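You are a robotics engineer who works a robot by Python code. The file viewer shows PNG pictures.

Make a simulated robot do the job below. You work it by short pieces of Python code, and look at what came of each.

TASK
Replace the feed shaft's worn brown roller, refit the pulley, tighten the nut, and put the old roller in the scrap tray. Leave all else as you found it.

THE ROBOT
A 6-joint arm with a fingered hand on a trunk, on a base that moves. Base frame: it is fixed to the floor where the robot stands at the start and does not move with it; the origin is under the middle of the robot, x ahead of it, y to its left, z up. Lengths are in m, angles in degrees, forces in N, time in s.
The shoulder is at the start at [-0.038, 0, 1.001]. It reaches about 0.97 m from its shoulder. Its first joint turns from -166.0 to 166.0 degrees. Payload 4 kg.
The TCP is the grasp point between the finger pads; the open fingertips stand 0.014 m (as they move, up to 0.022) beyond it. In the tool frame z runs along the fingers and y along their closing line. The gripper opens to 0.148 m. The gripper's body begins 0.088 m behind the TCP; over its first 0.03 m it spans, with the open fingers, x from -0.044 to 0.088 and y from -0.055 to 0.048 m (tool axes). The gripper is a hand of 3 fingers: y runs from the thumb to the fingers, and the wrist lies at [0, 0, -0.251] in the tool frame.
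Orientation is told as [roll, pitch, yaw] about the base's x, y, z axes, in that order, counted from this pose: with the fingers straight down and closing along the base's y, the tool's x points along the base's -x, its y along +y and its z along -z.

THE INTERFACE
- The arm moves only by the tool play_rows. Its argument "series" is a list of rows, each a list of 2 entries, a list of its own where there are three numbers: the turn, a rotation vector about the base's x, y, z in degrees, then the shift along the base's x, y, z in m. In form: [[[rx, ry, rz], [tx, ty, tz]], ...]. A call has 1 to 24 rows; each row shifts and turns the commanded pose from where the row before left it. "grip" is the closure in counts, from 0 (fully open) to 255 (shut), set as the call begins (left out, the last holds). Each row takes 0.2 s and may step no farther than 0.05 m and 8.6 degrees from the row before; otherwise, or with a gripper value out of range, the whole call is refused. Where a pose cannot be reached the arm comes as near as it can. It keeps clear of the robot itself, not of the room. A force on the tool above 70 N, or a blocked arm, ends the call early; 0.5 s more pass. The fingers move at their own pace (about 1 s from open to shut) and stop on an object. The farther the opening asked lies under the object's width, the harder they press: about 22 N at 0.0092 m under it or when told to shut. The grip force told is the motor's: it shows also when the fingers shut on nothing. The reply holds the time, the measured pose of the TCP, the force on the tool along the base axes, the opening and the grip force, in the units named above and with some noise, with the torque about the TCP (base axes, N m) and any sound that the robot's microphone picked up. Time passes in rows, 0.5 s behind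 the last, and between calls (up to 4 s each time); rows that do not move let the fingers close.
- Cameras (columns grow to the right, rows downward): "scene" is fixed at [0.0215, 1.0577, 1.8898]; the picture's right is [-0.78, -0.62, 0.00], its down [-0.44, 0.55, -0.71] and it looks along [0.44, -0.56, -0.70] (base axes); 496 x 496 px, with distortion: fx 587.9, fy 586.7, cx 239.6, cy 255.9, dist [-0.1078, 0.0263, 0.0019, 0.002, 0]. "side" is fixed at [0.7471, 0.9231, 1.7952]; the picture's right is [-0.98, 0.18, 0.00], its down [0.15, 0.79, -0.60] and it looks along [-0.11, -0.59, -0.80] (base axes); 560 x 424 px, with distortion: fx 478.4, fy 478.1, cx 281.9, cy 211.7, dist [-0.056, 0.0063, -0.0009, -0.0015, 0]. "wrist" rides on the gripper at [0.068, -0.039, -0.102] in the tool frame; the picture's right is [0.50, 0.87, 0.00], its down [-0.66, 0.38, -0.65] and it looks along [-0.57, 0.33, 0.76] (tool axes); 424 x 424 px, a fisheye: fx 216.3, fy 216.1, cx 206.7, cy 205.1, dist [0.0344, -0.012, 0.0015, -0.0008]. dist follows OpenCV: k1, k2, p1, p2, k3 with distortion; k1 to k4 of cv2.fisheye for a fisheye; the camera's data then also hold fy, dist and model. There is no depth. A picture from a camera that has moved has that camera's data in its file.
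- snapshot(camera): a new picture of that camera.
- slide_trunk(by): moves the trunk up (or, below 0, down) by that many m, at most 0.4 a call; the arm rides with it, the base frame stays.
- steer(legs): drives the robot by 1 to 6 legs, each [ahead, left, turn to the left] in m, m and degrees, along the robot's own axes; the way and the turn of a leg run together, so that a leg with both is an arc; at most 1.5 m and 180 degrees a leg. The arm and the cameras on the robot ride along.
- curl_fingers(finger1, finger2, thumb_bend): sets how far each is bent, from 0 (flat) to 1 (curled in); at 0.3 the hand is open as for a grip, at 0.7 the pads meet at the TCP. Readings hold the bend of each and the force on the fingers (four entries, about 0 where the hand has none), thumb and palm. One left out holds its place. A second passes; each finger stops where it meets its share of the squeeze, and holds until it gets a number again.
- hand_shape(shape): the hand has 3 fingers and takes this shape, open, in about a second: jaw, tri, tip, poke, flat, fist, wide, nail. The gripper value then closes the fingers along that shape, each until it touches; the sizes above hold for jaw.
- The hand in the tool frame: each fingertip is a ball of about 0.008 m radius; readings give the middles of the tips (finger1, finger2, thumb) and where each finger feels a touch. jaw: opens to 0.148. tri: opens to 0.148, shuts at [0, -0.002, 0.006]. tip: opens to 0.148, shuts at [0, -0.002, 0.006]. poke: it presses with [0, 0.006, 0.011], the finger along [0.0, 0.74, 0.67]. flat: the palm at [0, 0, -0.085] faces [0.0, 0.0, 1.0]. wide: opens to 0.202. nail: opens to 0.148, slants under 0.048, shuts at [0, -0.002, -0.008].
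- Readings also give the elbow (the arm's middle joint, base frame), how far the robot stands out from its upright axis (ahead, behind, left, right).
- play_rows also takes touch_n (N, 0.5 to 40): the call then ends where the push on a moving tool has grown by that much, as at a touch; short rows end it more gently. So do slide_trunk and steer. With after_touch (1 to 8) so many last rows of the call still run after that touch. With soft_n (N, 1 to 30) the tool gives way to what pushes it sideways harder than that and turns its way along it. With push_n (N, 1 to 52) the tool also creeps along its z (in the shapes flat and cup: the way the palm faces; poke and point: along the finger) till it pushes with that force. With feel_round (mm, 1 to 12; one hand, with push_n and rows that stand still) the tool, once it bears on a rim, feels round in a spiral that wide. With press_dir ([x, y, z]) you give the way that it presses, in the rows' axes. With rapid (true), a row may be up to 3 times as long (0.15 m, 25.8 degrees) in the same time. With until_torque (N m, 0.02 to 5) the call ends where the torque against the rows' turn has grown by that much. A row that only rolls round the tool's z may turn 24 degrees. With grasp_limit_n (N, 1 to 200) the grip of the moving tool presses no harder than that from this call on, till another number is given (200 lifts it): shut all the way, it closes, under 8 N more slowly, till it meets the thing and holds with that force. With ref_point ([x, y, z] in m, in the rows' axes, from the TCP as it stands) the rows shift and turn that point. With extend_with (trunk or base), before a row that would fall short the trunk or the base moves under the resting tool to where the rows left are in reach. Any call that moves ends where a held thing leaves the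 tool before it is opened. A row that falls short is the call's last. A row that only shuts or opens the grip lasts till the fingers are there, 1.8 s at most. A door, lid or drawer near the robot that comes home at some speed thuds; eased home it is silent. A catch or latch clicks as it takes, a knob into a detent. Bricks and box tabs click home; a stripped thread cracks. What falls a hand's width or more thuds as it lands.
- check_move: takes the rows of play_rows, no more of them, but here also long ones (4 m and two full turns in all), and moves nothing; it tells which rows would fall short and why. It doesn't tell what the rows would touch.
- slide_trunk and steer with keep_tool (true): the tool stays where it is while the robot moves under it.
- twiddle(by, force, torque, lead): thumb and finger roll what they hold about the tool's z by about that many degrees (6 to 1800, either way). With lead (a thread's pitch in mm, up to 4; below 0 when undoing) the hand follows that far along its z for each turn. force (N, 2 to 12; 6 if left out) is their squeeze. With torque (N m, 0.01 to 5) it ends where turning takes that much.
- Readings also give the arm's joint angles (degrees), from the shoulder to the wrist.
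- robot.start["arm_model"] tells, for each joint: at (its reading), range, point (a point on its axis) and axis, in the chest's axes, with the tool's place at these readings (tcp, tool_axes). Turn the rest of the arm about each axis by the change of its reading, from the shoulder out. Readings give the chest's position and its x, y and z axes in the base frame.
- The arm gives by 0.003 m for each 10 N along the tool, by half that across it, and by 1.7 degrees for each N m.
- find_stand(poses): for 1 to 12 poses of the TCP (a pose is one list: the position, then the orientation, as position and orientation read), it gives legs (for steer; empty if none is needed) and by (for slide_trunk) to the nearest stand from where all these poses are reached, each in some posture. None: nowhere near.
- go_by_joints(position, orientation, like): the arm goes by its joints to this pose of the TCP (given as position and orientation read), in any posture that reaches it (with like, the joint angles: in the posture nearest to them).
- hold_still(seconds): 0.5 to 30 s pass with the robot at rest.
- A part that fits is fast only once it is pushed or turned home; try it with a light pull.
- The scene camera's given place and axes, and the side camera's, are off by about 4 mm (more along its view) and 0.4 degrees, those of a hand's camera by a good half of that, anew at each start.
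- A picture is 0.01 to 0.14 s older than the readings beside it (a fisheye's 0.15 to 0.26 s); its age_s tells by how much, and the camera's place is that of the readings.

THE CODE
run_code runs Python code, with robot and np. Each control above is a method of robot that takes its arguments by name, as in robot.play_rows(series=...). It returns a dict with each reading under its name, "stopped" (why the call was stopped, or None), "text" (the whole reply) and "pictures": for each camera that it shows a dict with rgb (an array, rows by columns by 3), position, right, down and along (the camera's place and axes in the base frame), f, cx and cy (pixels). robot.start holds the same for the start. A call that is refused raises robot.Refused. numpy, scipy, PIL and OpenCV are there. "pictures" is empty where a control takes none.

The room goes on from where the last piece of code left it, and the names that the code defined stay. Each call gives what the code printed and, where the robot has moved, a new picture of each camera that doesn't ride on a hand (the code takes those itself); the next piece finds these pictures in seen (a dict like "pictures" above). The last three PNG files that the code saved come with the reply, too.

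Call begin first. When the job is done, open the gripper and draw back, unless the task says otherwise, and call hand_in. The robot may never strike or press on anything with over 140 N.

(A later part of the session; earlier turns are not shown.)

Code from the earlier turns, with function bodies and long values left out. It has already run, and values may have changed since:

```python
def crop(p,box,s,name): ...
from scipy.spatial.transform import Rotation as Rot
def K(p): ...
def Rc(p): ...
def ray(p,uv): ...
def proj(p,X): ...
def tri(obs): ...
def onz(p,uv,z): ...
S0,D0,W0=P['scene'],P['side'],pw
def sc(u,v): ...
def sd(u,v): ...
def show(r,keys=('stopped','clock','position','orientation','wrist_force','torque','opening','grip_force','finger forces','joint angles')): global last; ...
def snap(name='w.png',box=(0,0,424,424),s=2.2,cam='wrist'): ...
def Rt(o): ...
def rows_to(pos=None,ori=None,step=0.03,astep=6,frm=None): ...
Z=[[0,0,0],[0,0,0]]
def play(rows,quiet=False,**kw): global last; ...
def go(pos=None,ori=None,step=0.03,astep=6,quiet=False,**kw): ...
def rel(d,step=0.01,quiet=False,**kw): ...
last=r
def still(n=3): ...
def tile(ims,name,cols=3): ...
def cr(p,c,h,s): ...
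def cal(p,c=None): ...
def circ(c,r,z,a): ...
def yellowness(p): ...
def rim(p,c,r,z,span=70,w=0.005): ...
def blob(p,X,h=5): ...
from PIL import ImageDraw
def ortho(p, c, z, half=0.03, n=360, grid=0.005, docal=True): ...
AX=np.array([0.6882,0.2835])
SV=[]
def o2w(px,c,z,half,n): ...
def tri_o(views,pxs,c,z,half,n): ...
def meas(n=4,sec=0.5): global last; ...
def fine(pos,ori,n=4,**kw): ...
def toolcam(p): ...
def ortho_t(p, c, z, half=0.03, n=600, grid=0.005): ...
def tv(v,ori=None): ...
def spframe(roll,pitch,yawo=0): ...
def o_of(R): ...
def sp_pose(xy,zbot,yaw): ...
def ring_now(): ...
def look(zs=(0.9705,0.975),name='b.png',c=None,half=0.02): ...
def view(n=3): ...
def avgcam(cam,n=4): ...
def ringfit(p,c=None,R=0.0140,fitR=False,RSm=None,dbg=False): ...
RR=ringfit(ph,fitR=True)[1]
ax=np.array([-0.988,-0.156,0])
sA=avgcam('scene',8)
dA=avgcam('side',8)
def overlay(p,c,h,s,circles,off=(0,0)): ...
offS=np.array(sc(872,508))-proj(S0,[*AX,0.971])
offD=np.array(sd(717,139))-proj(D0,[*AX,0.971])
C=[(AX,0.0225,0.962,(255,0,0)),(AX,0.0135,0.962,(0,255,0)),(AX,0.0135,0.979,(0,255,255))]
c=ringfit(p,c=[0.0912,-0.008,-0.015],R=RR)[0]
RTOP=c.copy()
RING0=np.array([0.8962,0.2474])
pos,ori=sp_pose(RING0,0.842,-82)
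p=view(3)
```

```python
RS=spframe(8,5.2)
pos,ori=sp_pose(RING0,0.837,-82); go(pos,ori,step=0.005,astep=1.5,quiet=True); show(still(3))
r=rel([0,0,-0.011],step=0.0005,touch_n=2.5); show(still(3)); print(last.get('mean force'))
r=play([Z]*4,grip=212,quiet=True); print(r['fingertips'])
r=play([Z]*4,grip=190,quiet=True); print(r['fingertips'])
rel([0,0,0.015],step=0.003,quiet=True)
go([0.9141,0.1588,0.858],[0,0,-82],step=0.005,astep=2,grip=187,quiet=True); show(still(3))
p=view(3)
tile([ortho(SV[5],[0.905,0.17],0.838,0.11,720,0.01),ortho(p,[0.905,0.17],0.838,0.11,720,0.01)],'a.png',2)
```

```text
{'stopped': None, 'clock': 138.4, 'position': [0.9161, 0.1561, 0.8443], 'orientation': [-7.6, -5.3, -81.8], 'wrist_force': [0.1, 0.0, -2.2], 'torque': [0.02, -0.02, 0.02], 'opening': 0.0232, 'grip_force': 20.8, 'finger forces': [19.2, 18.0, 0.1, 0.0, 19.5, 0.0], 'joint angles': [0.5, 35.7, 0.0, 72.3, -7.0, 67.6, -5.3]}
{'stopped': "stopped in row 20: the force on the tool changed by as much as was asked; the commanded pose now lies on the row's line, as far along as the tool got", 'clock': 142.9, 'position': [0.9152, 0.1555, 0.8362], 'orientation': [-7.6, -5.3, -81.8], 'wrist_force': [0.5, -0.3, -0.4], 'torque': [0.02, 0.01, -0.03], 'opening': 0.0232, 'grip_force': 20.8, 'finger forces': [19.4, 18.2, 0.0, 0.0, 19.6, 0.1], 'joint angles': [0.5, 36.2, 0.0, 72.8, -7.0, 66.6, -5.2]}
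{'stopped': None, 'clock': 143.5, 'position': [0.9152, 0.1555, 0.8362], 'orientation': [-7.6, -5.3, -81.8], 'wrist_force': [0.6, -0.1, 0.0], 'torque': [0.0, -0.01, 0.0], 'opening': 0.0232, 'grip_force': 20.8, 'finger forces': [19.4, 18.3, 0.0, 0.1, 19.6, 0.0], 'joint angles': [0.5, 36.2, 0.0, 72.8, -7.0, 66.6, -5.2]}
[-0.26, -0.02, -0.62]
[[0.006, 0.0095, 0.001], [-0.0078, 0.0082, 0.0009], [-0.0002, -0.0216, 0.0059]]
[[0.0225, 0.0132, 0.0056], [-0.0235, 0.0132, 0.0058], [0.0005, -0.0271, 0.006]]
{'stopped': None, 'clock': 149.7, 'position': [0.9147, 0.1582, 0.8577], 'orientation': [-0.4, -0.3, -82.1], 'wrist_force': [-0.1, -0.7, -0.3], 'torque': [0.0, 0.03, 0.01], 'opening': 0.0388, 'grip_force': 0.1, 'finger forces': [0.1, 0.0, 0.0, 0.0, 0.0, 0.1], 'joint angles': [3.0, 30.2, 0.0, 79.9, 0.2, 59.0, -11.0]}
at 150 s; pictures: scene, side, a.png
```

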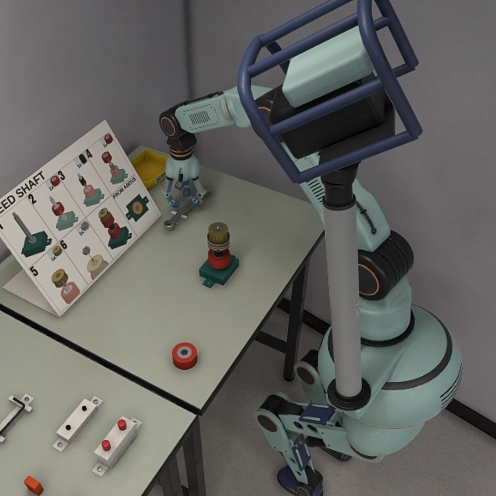

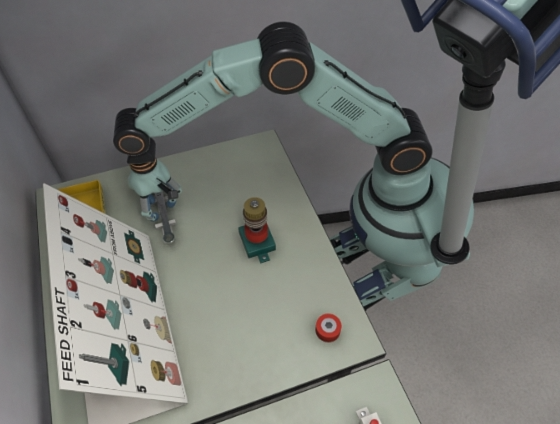

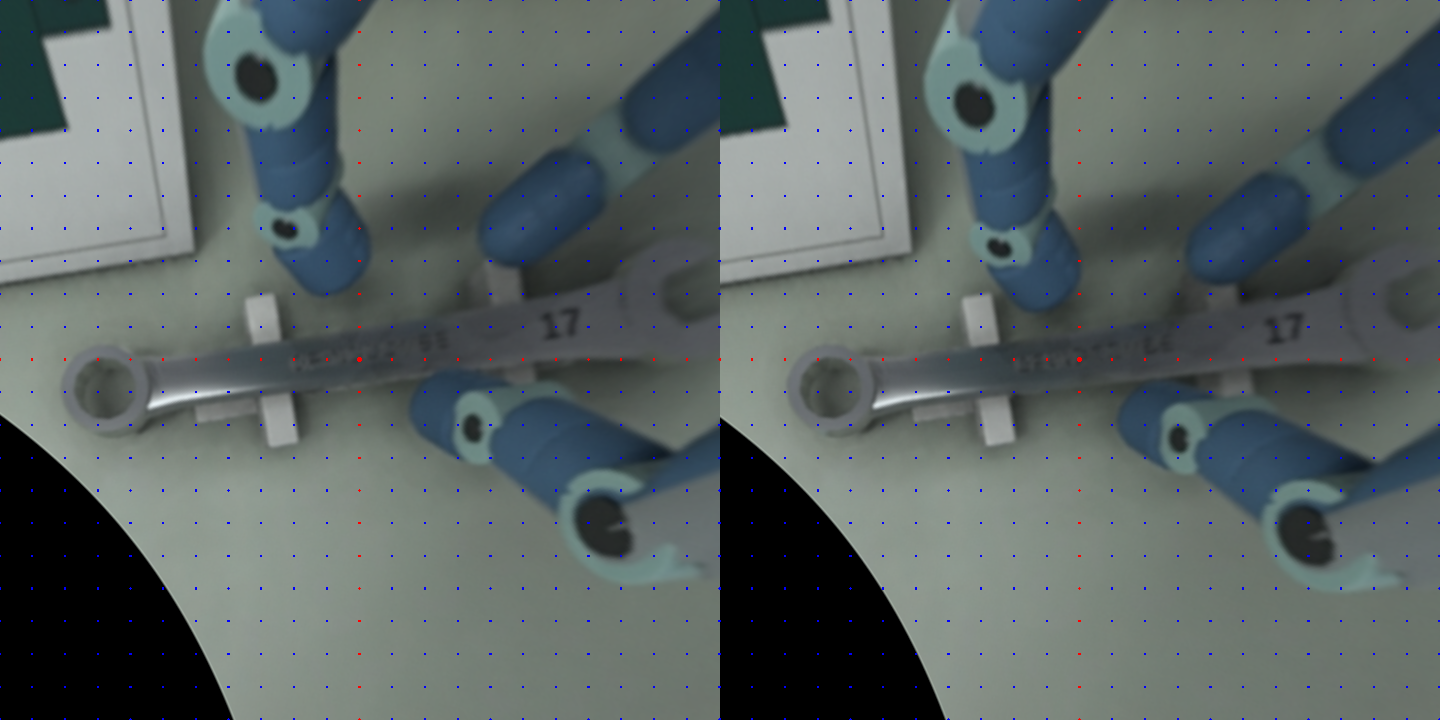

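```python
r=robot.curl_fingers(finger1=0.60,finger2=0.60,thumb_bend=0.57); last=r; print(r['fingertips'],r['bend'])
play([[[0.4,0.3,-0.3],[0,0,0]]],quiet=True)
r=rel([0,0,-0.0172],step=0.002,touch_n=3); show(still(3)); print(last['fingertips'])
p=view(3)
tile([ortho_t(p,[0.0,-0.005],0.003,0.12,720,0.01),ortho_t(p,[0.0,-0.005],0.003,0.04,720,0.005)],'b.png',2)
```

```text
[[0.0244, 0.0133, 0.0063], [-0.0228, 0.0124, 0.006], [0.0003, -0.0335, 0.0059]] [0.6, 0.6, 0.56]
{'stopped': None, 'clock': 153.3, 'position': [0.9143, 0.1583, 0.8407], 'orientation': [-0.7, 0.1, -82.6], 'wrist_force': [-0.1, -0.3, 1.0], 'torque': [-0.05, 0.04, 0.01], 'opening': 0.038, 'grip_force': 0.0, 'finger forces': [0.0, 0.1, 0.1, 0.1, 0.0, 0.0], 'joint angles': [3.2, 31.6, 0.0, 80.4, 0.7, 57.4, -10.9]}
{'stopped': None, 'clock': 154.0, 'position': [0.9143, 0.1583, 0.8408], 'orientation': [-0.7, 0.1, -82.6], 'wrist_force': [-0.1, -0.4, -0.6], 'torque': [0.03, 0.03, 0.0], 'opening': 0.038, 'grip_force': 0.1, 'finger forces': [0.1, 0.0, 0.0, 0.0, 0.0, 0.0], 'joint angles': [3.2, 31.6, 0.0, 80.4, 0.7, 57.4, -10.9]}
[[0.0244, 0.0133, 0.0063], [-0.0228, 0.0124, 0.006], [0.0003, -0.0335, 0.0059]]
at 154 s; pictures: scene, side, b.png
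```

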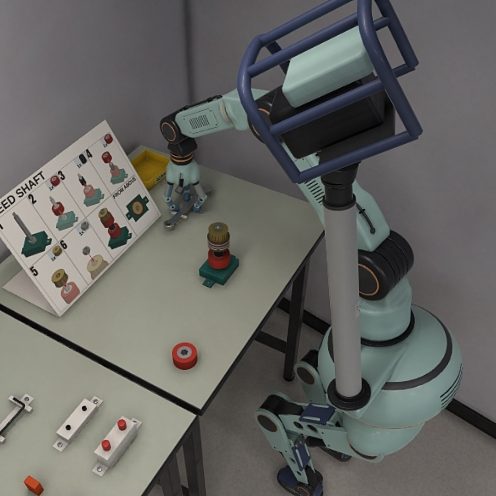

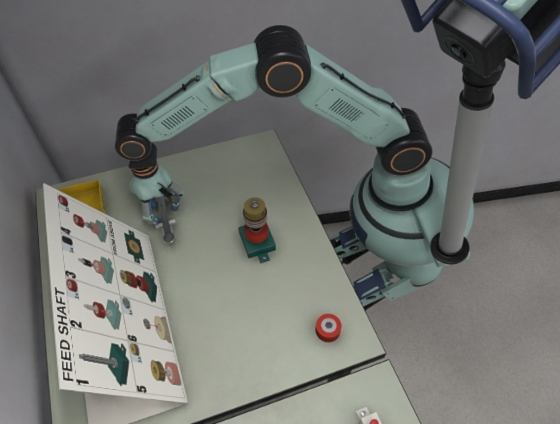

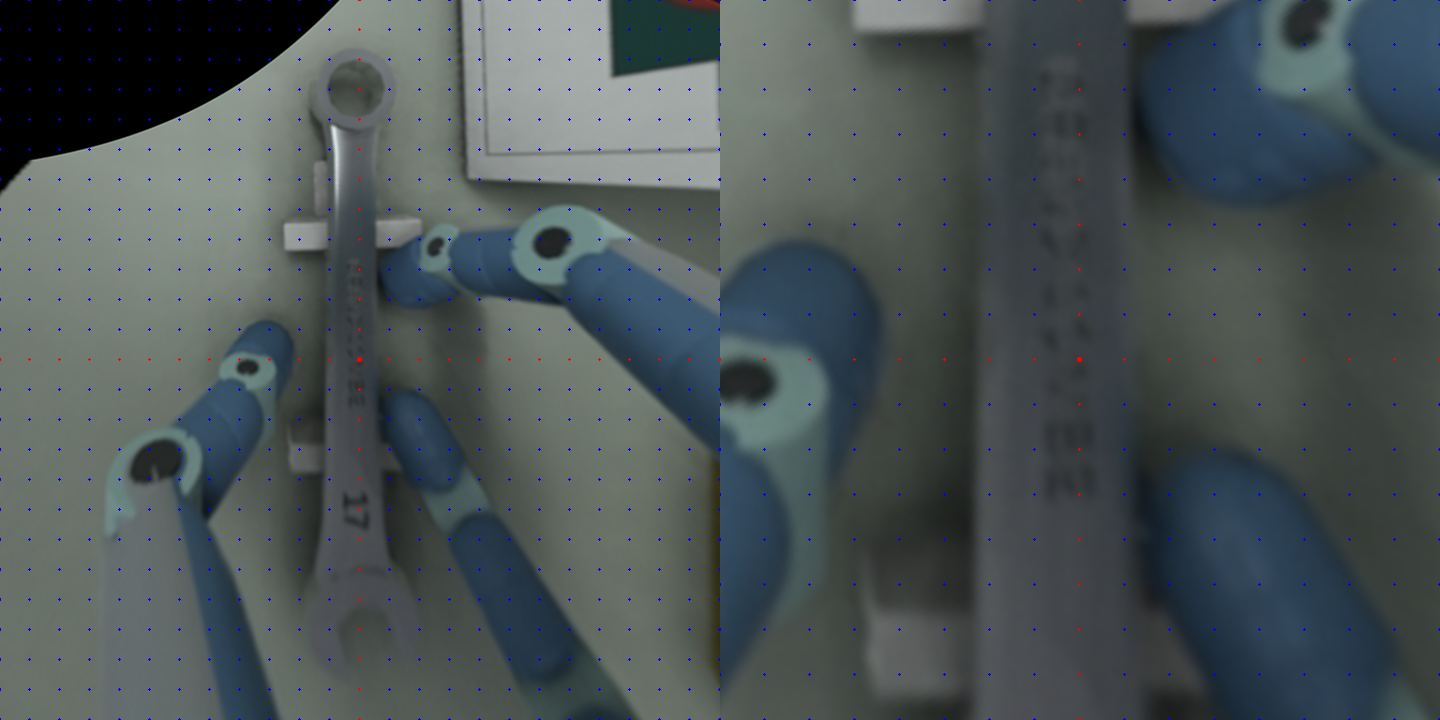

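```python
rv=Rot.from_matrix(Rt([0,0,-82.5])@Rt(last['orientation']).T).as_rotvec(degrees=True)
play([[rv.tolist(),(tv([0,-0.0025,0])).tolist()],Z,Z],quiet=True)
pflat=view(3)
ims=[ortho_t(pflat,[0.09,-0.004],0.002,0.02,360)]
for tb in (0.62,0.68,0.8):
    r=robot.curl_fingers(thumb_bend=tb); last=r; r=still(5)
    print(tb,r['bend'],r['grip_force'],r['finger forces'],r['fingertips'],r.get('touch'),r.get('mean force'))
    p=view(2); ims.append(ortho_t(p,[0.09,-0.004],0.002,0.02,360))
tile(ims,'a.png',4)
tile([ortho_t(pflat,[0.0,-0.005],0.003,0.12,720,0.01),ortho_t(p,[0.0,-0.005],0.003,0.12,720,0.01)],'b.png',2)
```

```text
0.62 [0.6, 0.6, 0.62] 0.1 [0.0, 0.0, 0.0, 0.0, 0.0, 0.1] [[0.0244, 0.0133, 0.0063], [-0.0228, 0.0124, 0.006], [0.0004, -0.0233, 0.006]] None [0.09, 0.11, 0.23]
0.68 [0.6, 0.59, 0.68] 13.2 [7.3, 7.1, 0.0, 0.0, 13.6, 0.0] [[0.0224, 0.0131, 0.0062], [-0.0227, 0.0161, 0.0072], [-0.0003, -0.0139, 0.0068]] [[0.023, 0.0083, 0.0057], [-0.0221, 0.0095, 0.0071], [0.0004, -0.009, 0.0069]] [0.57, 0.27, 0.83]
0.8 [0.59, 0.59, 0.68] 19.2 [9.9, 9.5, 0.1, 0.1, 19.2, 0.0] [[0.022, 0.0185, 0.0055], [-0.0222, 0.0168, 0.0058], [0.0002, -0.0104, 0.0051]] [[0.0222, 0.0133, 0.0046], [-0.0237, 0.012, 0.0049], [0.0, -0.0051, 0.0057]] [-0.06, -0.08, -0.12]
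at 161 s; pictures: scene, side, a.png, b.png
```

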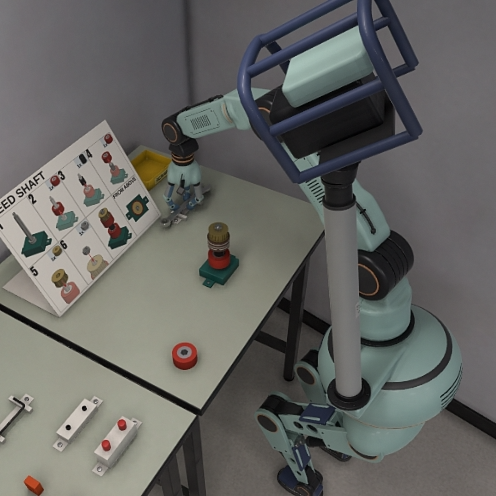

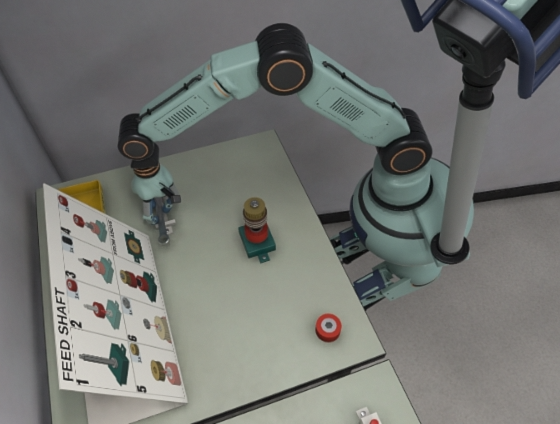

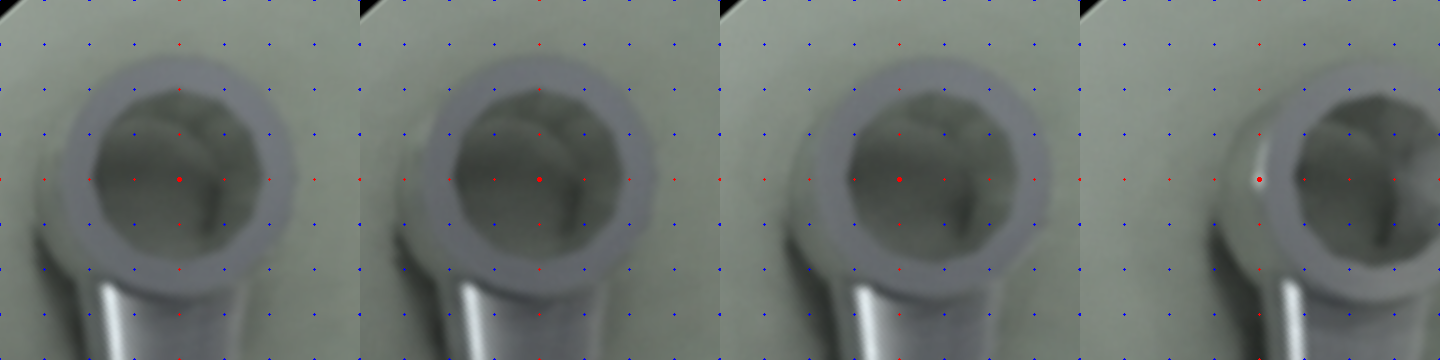

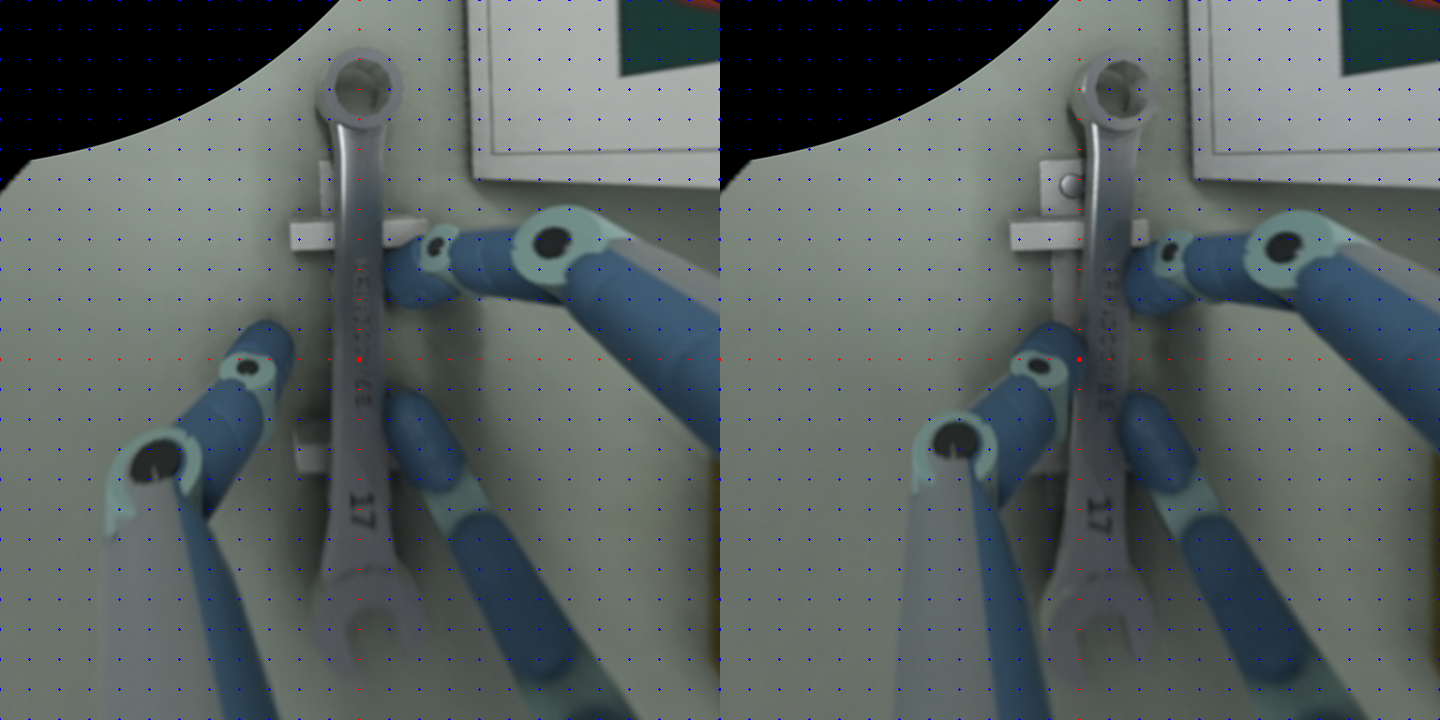

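```python
rel([0,0,0.03],step=0.005,quiet=True)
go([0.84,0.12,0.95],[0,0,-82.5],step=0.02,quiet=True); show(still(8)); print(last['fingertips'])
ph2=view(6)
tile([ortho_t(ph2,[0.090,0.009],0.002,0.018,720,0.002),ortho_t(ph2,[0.0,-0.005],0.002,0.12,720,0.01)],'a.png',2)
tile([ortho_t(pflat,[-0.085,0.0],0.002,0.03,720,0.005),ortho_t(ph2,[-0.085,0.0],0.002,0.03,720,0.005)],'b.png',2)
```

```text
{'stopped': None, 'clock': 165.9, 'position': [0.8404, 0.1209, 0.9508], 'orientation': [0.2, 0.0, -82.1], 'wrist_force': [0.3, 0.0, -0.7], 'torque': [-0.02, 0.0, -0.01], 'opening': 0.0207, 'grip_force': 18.8, 'finger forces': [9.9, 9.5, 0.1, 0.0, 19.2, 0.1], 'joint angles': [8.3, 13.7, 0.0, 92.1, 1.9, 62.8, -16.9]}
[[0.0213, 0.0194, 0.006], [-0.0222, 0.0168, 0.0058], [0.0002, -0.0104, 0.0051]]
at 166 s; pictures: scene, side, a.png, b.png
```

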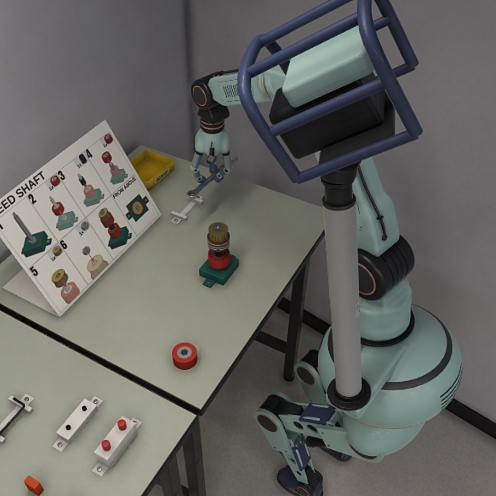

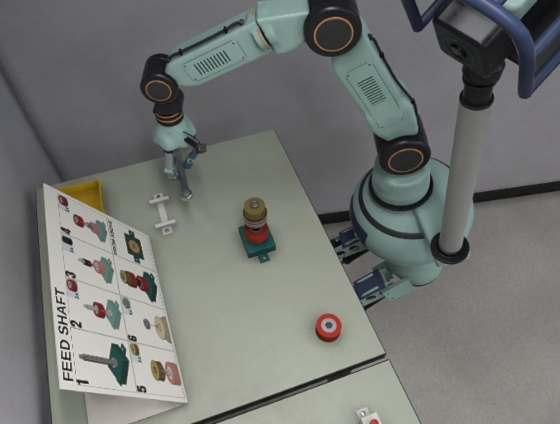

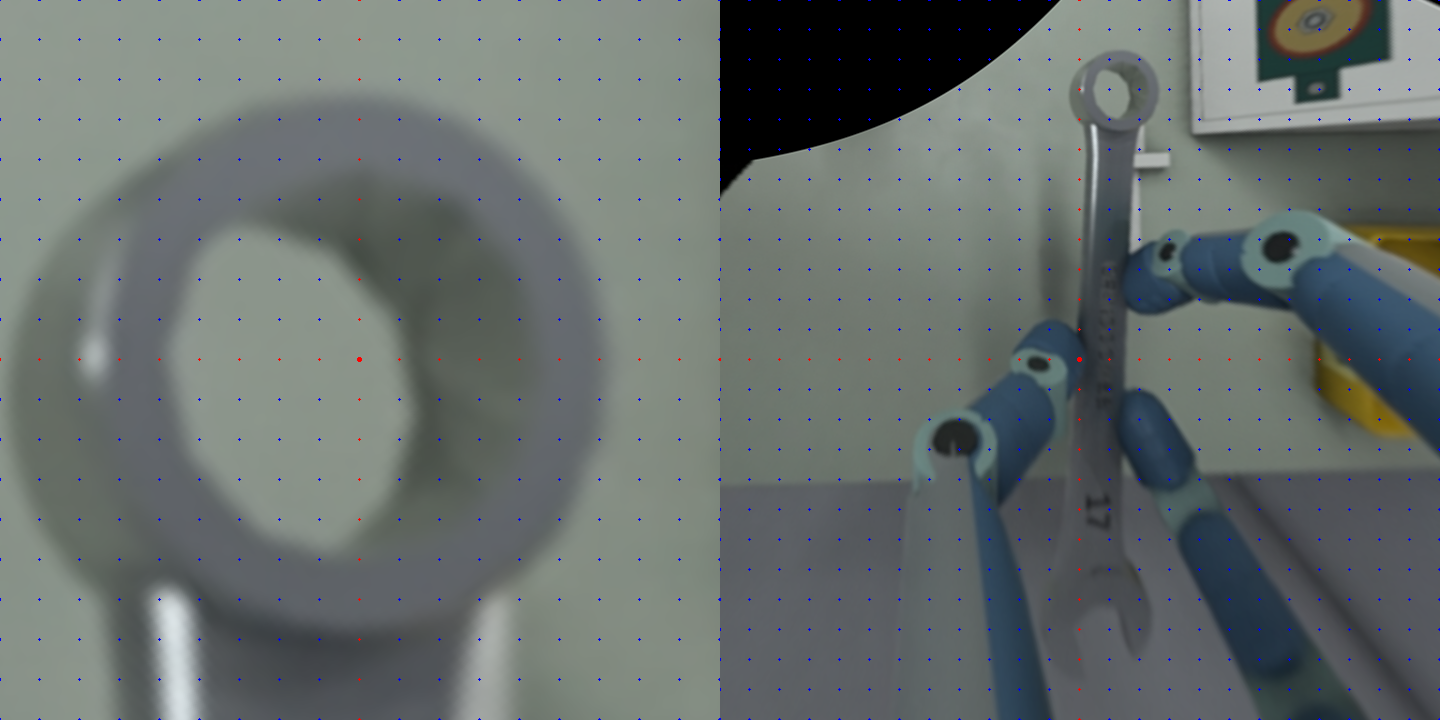

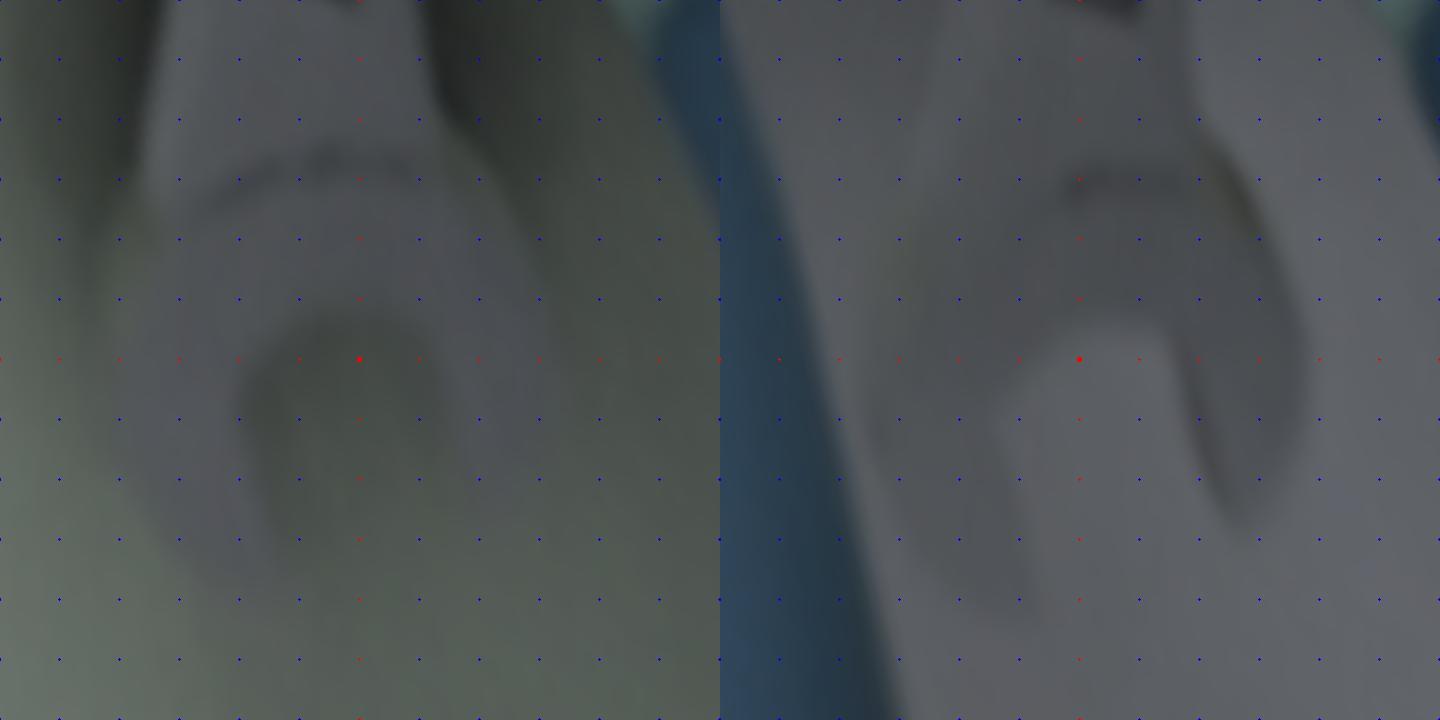

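```python
RTOP=np.array([0.0899,0.0087,0.002]); RS=spframe(-2,-0.3,3.3); RH=0.011
go([0.80,0.15,1.02],None,step=0.02,quiet=True)
pos,ori=sp_pose(AX,0.995,-81); go(pos,ori,step=0.02,quiet=True)
pos,ori=sp_pose(AX,0.976,-81); go(pos,ori,step=0.01,quiet=True); show(still(4)); print(ring_now(),last['fingertips'])
p=look((0.9705,0.987))
ortho_t(p,[0.090,0.009],0.002,0.018,720,0.002).save('a.png')
```

```text
{'stopped': None, 'clock': 170.6, 'position': [0.6989, 0.1942, 0.9889], 'orientation': [1.7, 0.1, -77.6], 'wrist_force': [-0.6, -0.6, -1.8], 'torque': [0.04, 0.03, 0.01], 'opening': 0.0204, 'grip_force': 19.6, 'finger forces': [9.9, 9.5, 0.0, 0.1, 19.3, 0.1], 'joint angles': [-0.3, -10.0, 0.0, 117.7, 0.6, 59.4, -12.4]}
(array([0.6881, 0.2839, 0.9873]), array([ -0.288 ,  -0.2169, -80.8965])) [[0.0205, 0.0179, 0.006], [-0.0222, 0.0168, 0.0058], [0.0002, -0.0104, 0.0051]]
at 171 s; pictures: scene, side, b.png, a.png
```

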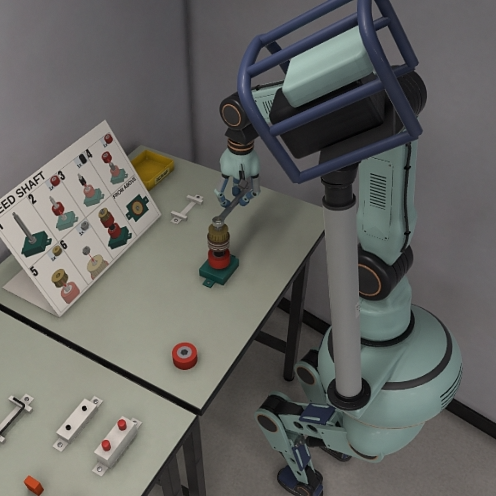

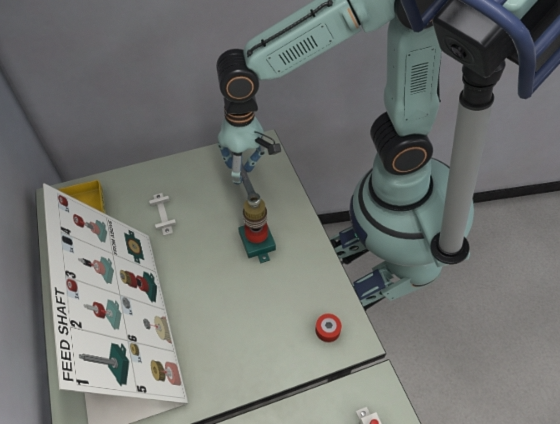

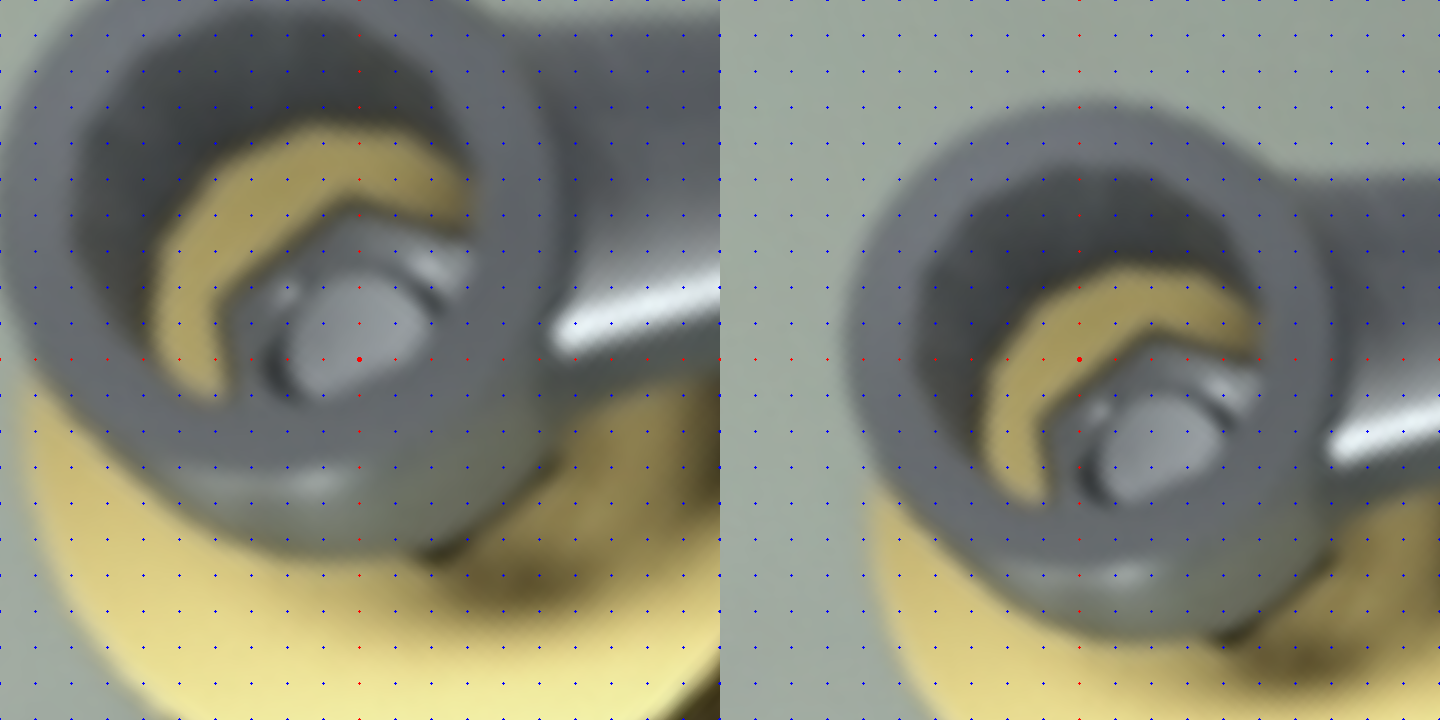

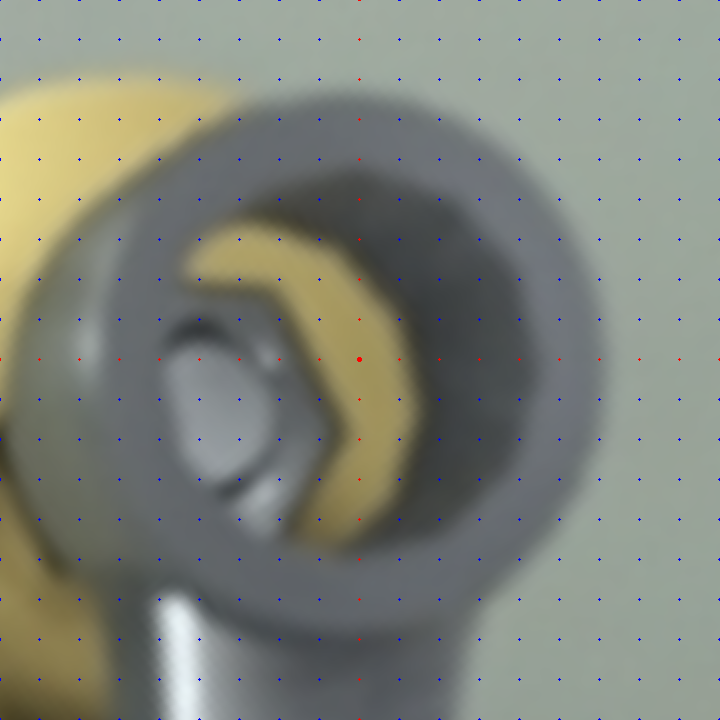

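```python
rel([-0.0005,0,-0.003],quiet=True)
r=rel([0,0,-0.012],step=0.0005,touch_n=2.0); show(still(6)); print(last.get('mean force'),ring_now(),last['fingertips'])
p=look((0.9705,ring_now()[0][2]))
ortho_t(p,[0.090,0.009],0.002,0.018,720,0.002).save('a.png')
def fixed(name='c.png',c1=(218,226),c2=(254,202),h=24,s=15):
    tile([cr(avgcam('scene'),c1,h,s),cr(avgcam('side'),c2,h,s)],name,2)
fixed()
```

```text
{'stopped': None, 'clock': 176.3, 'position': [0.6992, 0.1936, 0.9749], 'orientation': [1.7, 0.5, -77.6], 'wrist_force': [-0.9, 0.0, 0.2], 'torque': [0.12, -0.01, 0.0], 'opening': 0.0198, 'grip_force': 19.6, 'finger forces': [10.4, 9.3, 0.0, 0.0, 19.7, 0.1], 'joint angles': [-0.2, -9.1, 0.0, 119.2, 0.8, 57.0, -12.5]}
{'stopped': None, 'clock': 177.6, 'position': [0.6992, 0.1936, 0.9749], 'orientation': [1.7, 0.5, -77.6], 'wrist_force': [0.3, -0.4, 0.3], 'torque': [0.13, -0.01, 0.01], 'opening': 0.0198, 'grip_force': 20.4, 'finger forces': [10.4, 9.3, 0.1, 0.0, 19.8, 0.0], 'joint angles': [-0.3, -9.1, 0.0, 119.2, 0.8, 57.0, -12.5]}
[0.03, -0.29, -0.02] (array([0.6884, 0.2833, 0.9739]), array([ -0.311 ,   0.1824, -80.8965])) [[0.0207, 0.018, 0.0062], [-0.0222, 0.0168, 0.0058], [0.0002, -0.0104, 0.0051]]
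at 178 s; pictures: scene, side, b.png, a.png, c.png
```

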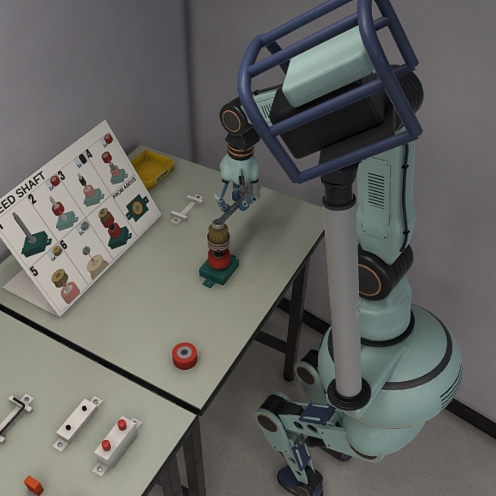

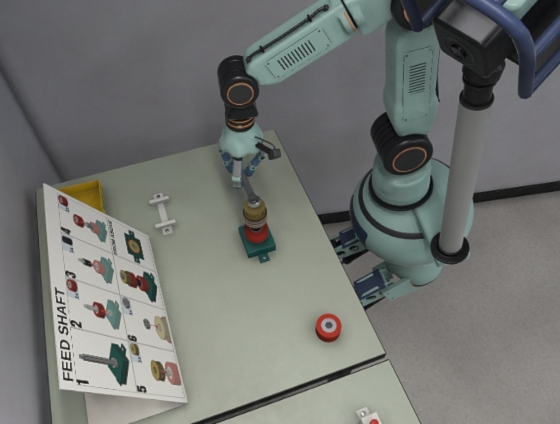

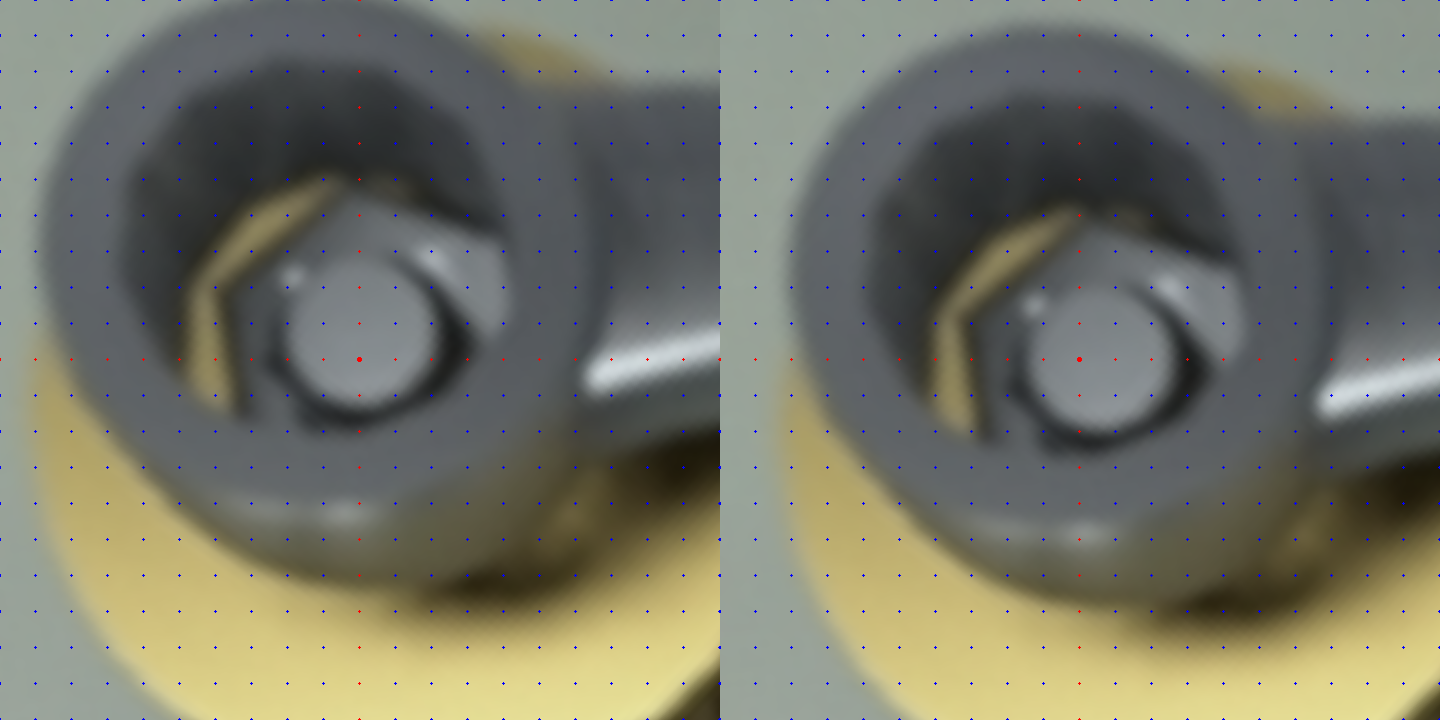

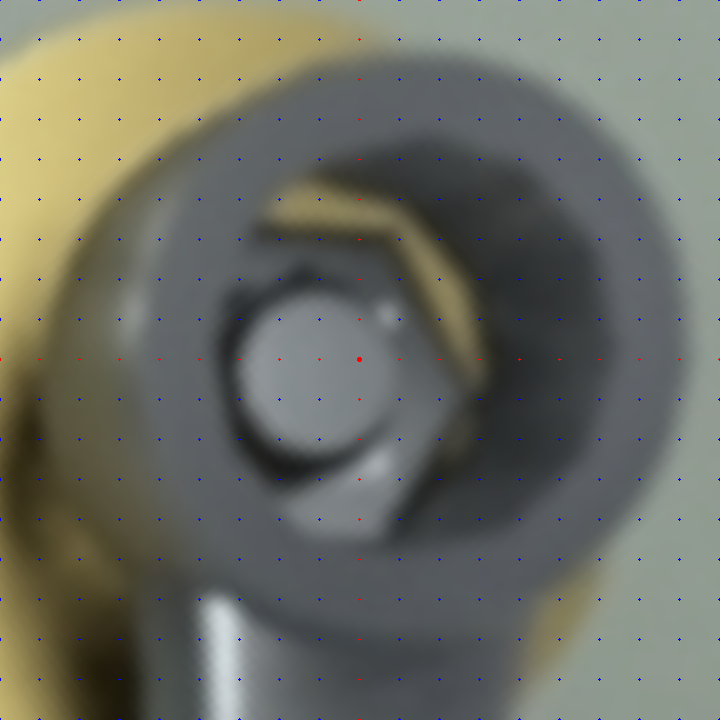

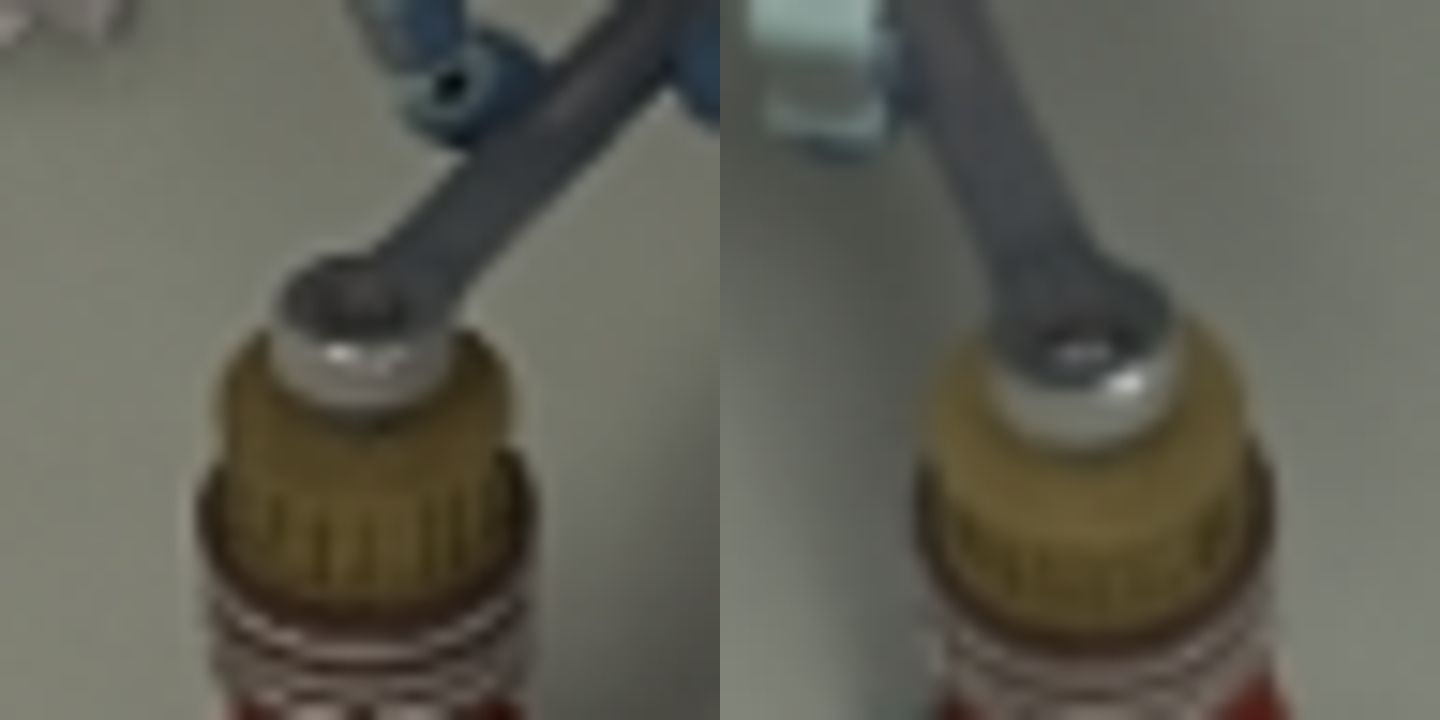

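```python
ref=(np.array([*AX,0.970])-np.array(last['position']))
print(ref)
r=play([[(ax*0.5).tolist(),[0,0,0]]]*8+[Z]*3,ref_point=ref.tolist()); print(last.get('mean force'))
p=look((0.9705,0.981),'a.png')
r=play([[[0,0,0],[-0.0002,-0.0003,0]]]*3+[Z]*4); print(last.get('mean force'))
p=look((0.9705,0.981))
```

```text
[-0.011   0.0899 -0.0049]
{'stopped': None, 'clock': 179.9, 'position': [0.7001, 0.1949, 0.9815], 'orientation': [1.3, -3.8, -77.4], 'wrist_force': [0.5, -0.8, -0.9], 'torque': [0.1, 0.04, -0.01], 'opening': 0.0198, 'grip_force': 19.8, 'finger forces': [10.4, 9.5, 0.0, 0.0, 19.9, 0.0], 'joint angles': [-3.6, -9.8, 0.0, 119.0, -5.0, 57.7, -6.7]}
[-0.3, 0.0, -0.49]
{'stopped': None, 'clock': 181.4, 'position': [0.7001, 0.1949, 0.9814], 'orientation': [1.3, -3.7, -77.4], 'wrist_force': [0.3, -0.2, -1.5], 'torque': [0.05, 0.0, 0.02], 'opening': 0.0198, 'grip_force': 19.4, 'finger forces': [10.4, 9.5, 0.0, 0.1, 19.9, 0.1], 'joint angles': [-3.6, -9.8, 0.0, 119.0, -4.9, 57.7, -6.7]}
[-0.41, 0.1, -0.48]
at 181 s; pictures: scene, side, a.png, b.png
```

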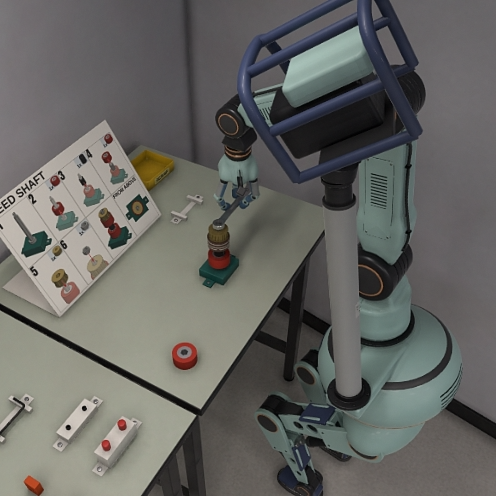

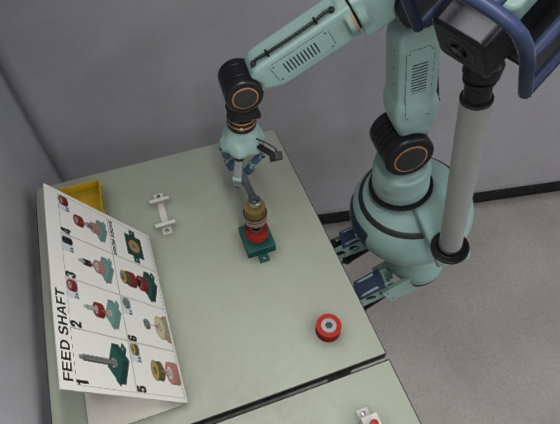

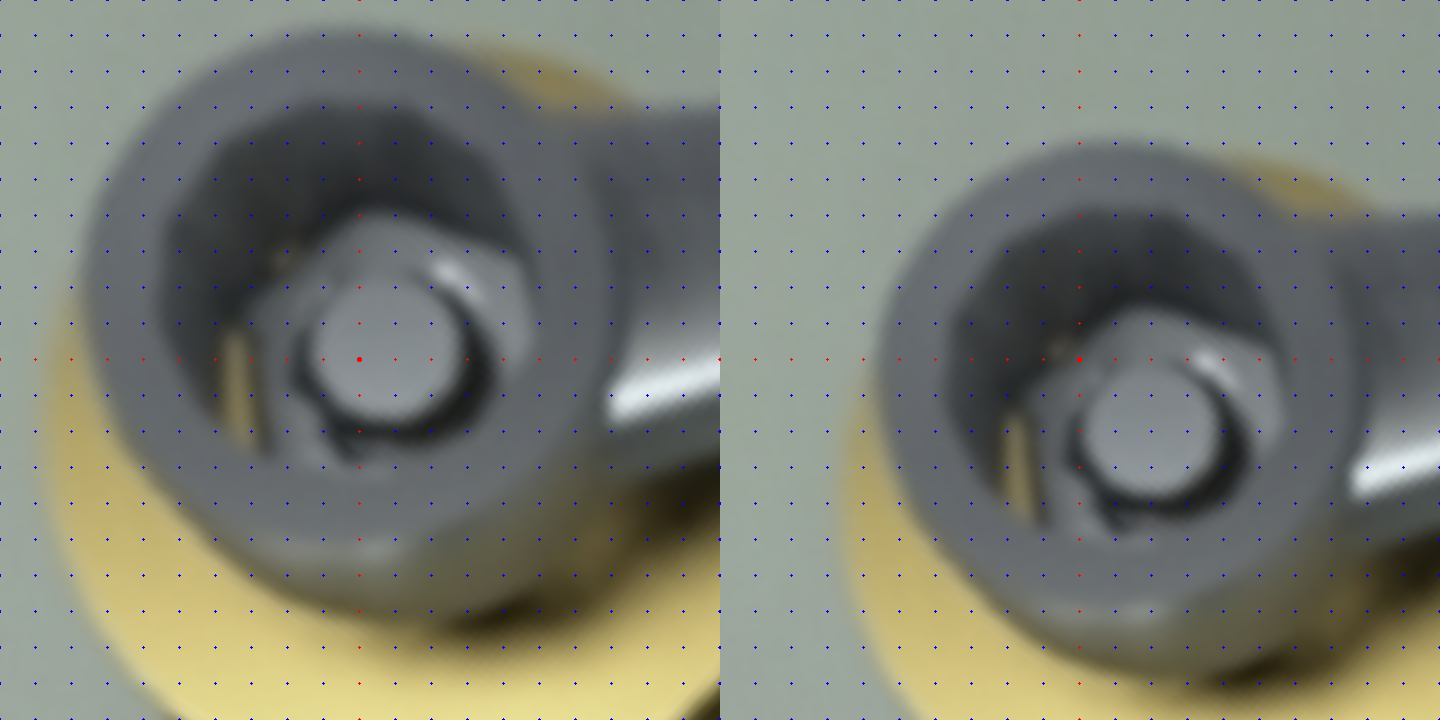

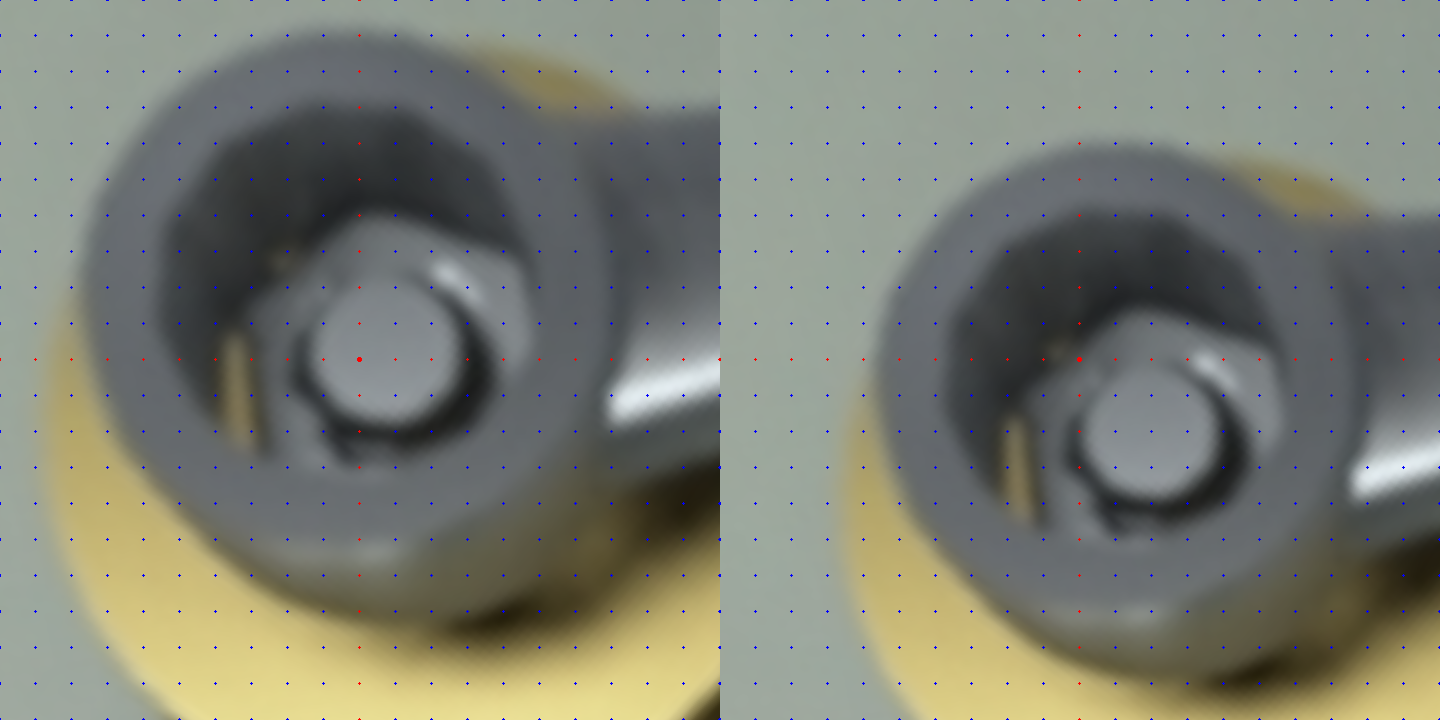

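```python
def refp(z=0.970): return (np.array([*AX,z])-np.array(last['position'])).tolist()
r=play([[(ax*0.5).tolist(),[0,0,0]]]*5+[Z]*3); print(last.get('mean force'))
w=[[[0,0,0.7],[0,0,0]]]*3+[[[0,0,-0.7],[0,0,0]]]*6+[[[0,0,0.7],[0,0,0]]]*3
r=play(w+[Z]*4,ref_point=refp()); print(last.get('mean force'))
p=look((0.9705,0.975))
fixed()
```

```text
{'stopped': None, 'clock': 183.5, 'position': [0.6995, 0.1935, 0.9809], 'orientation': [1.5, -6.1, -77.4], 'wrist_force': [-1.0, -0.9, -1.5], 'torque': [0.03, 0.01, 0.0], 'opening': 0.0251, 'grip_force': 17.0, 'finger forces': [4.1, 13.8, 0.0, 0.0, 17.0, 0.0], 'joint angles': [-5.3, -10.1, 0.0, 119.7, -8.3, 57.0, -3.2]}
[0.01, 0.02, -1.31]
{'stopped': None, 'clock': 186.8, 'position': [0.6987, 0.1927, 0.9791], 'orientation': [1.5, -5.9, -77.4], 'wrist_force': [-0.3, -0.1, -0.7], 'torque': [0.01, 0.01, -0.02], 'opening': 0.0172, 'grip_force': 17.8, 'finger forces': [4.3, 14.8, 0.0, 0.0, 17.9, 0.1], 'joint angles': [-5.2, -10.0, 0.0, 119.6, -8.0, 57.1, -3.5]}
[0.04, 0.2, -1.48]
at 187 s; pictures: scene, side, b.png, c.png
```

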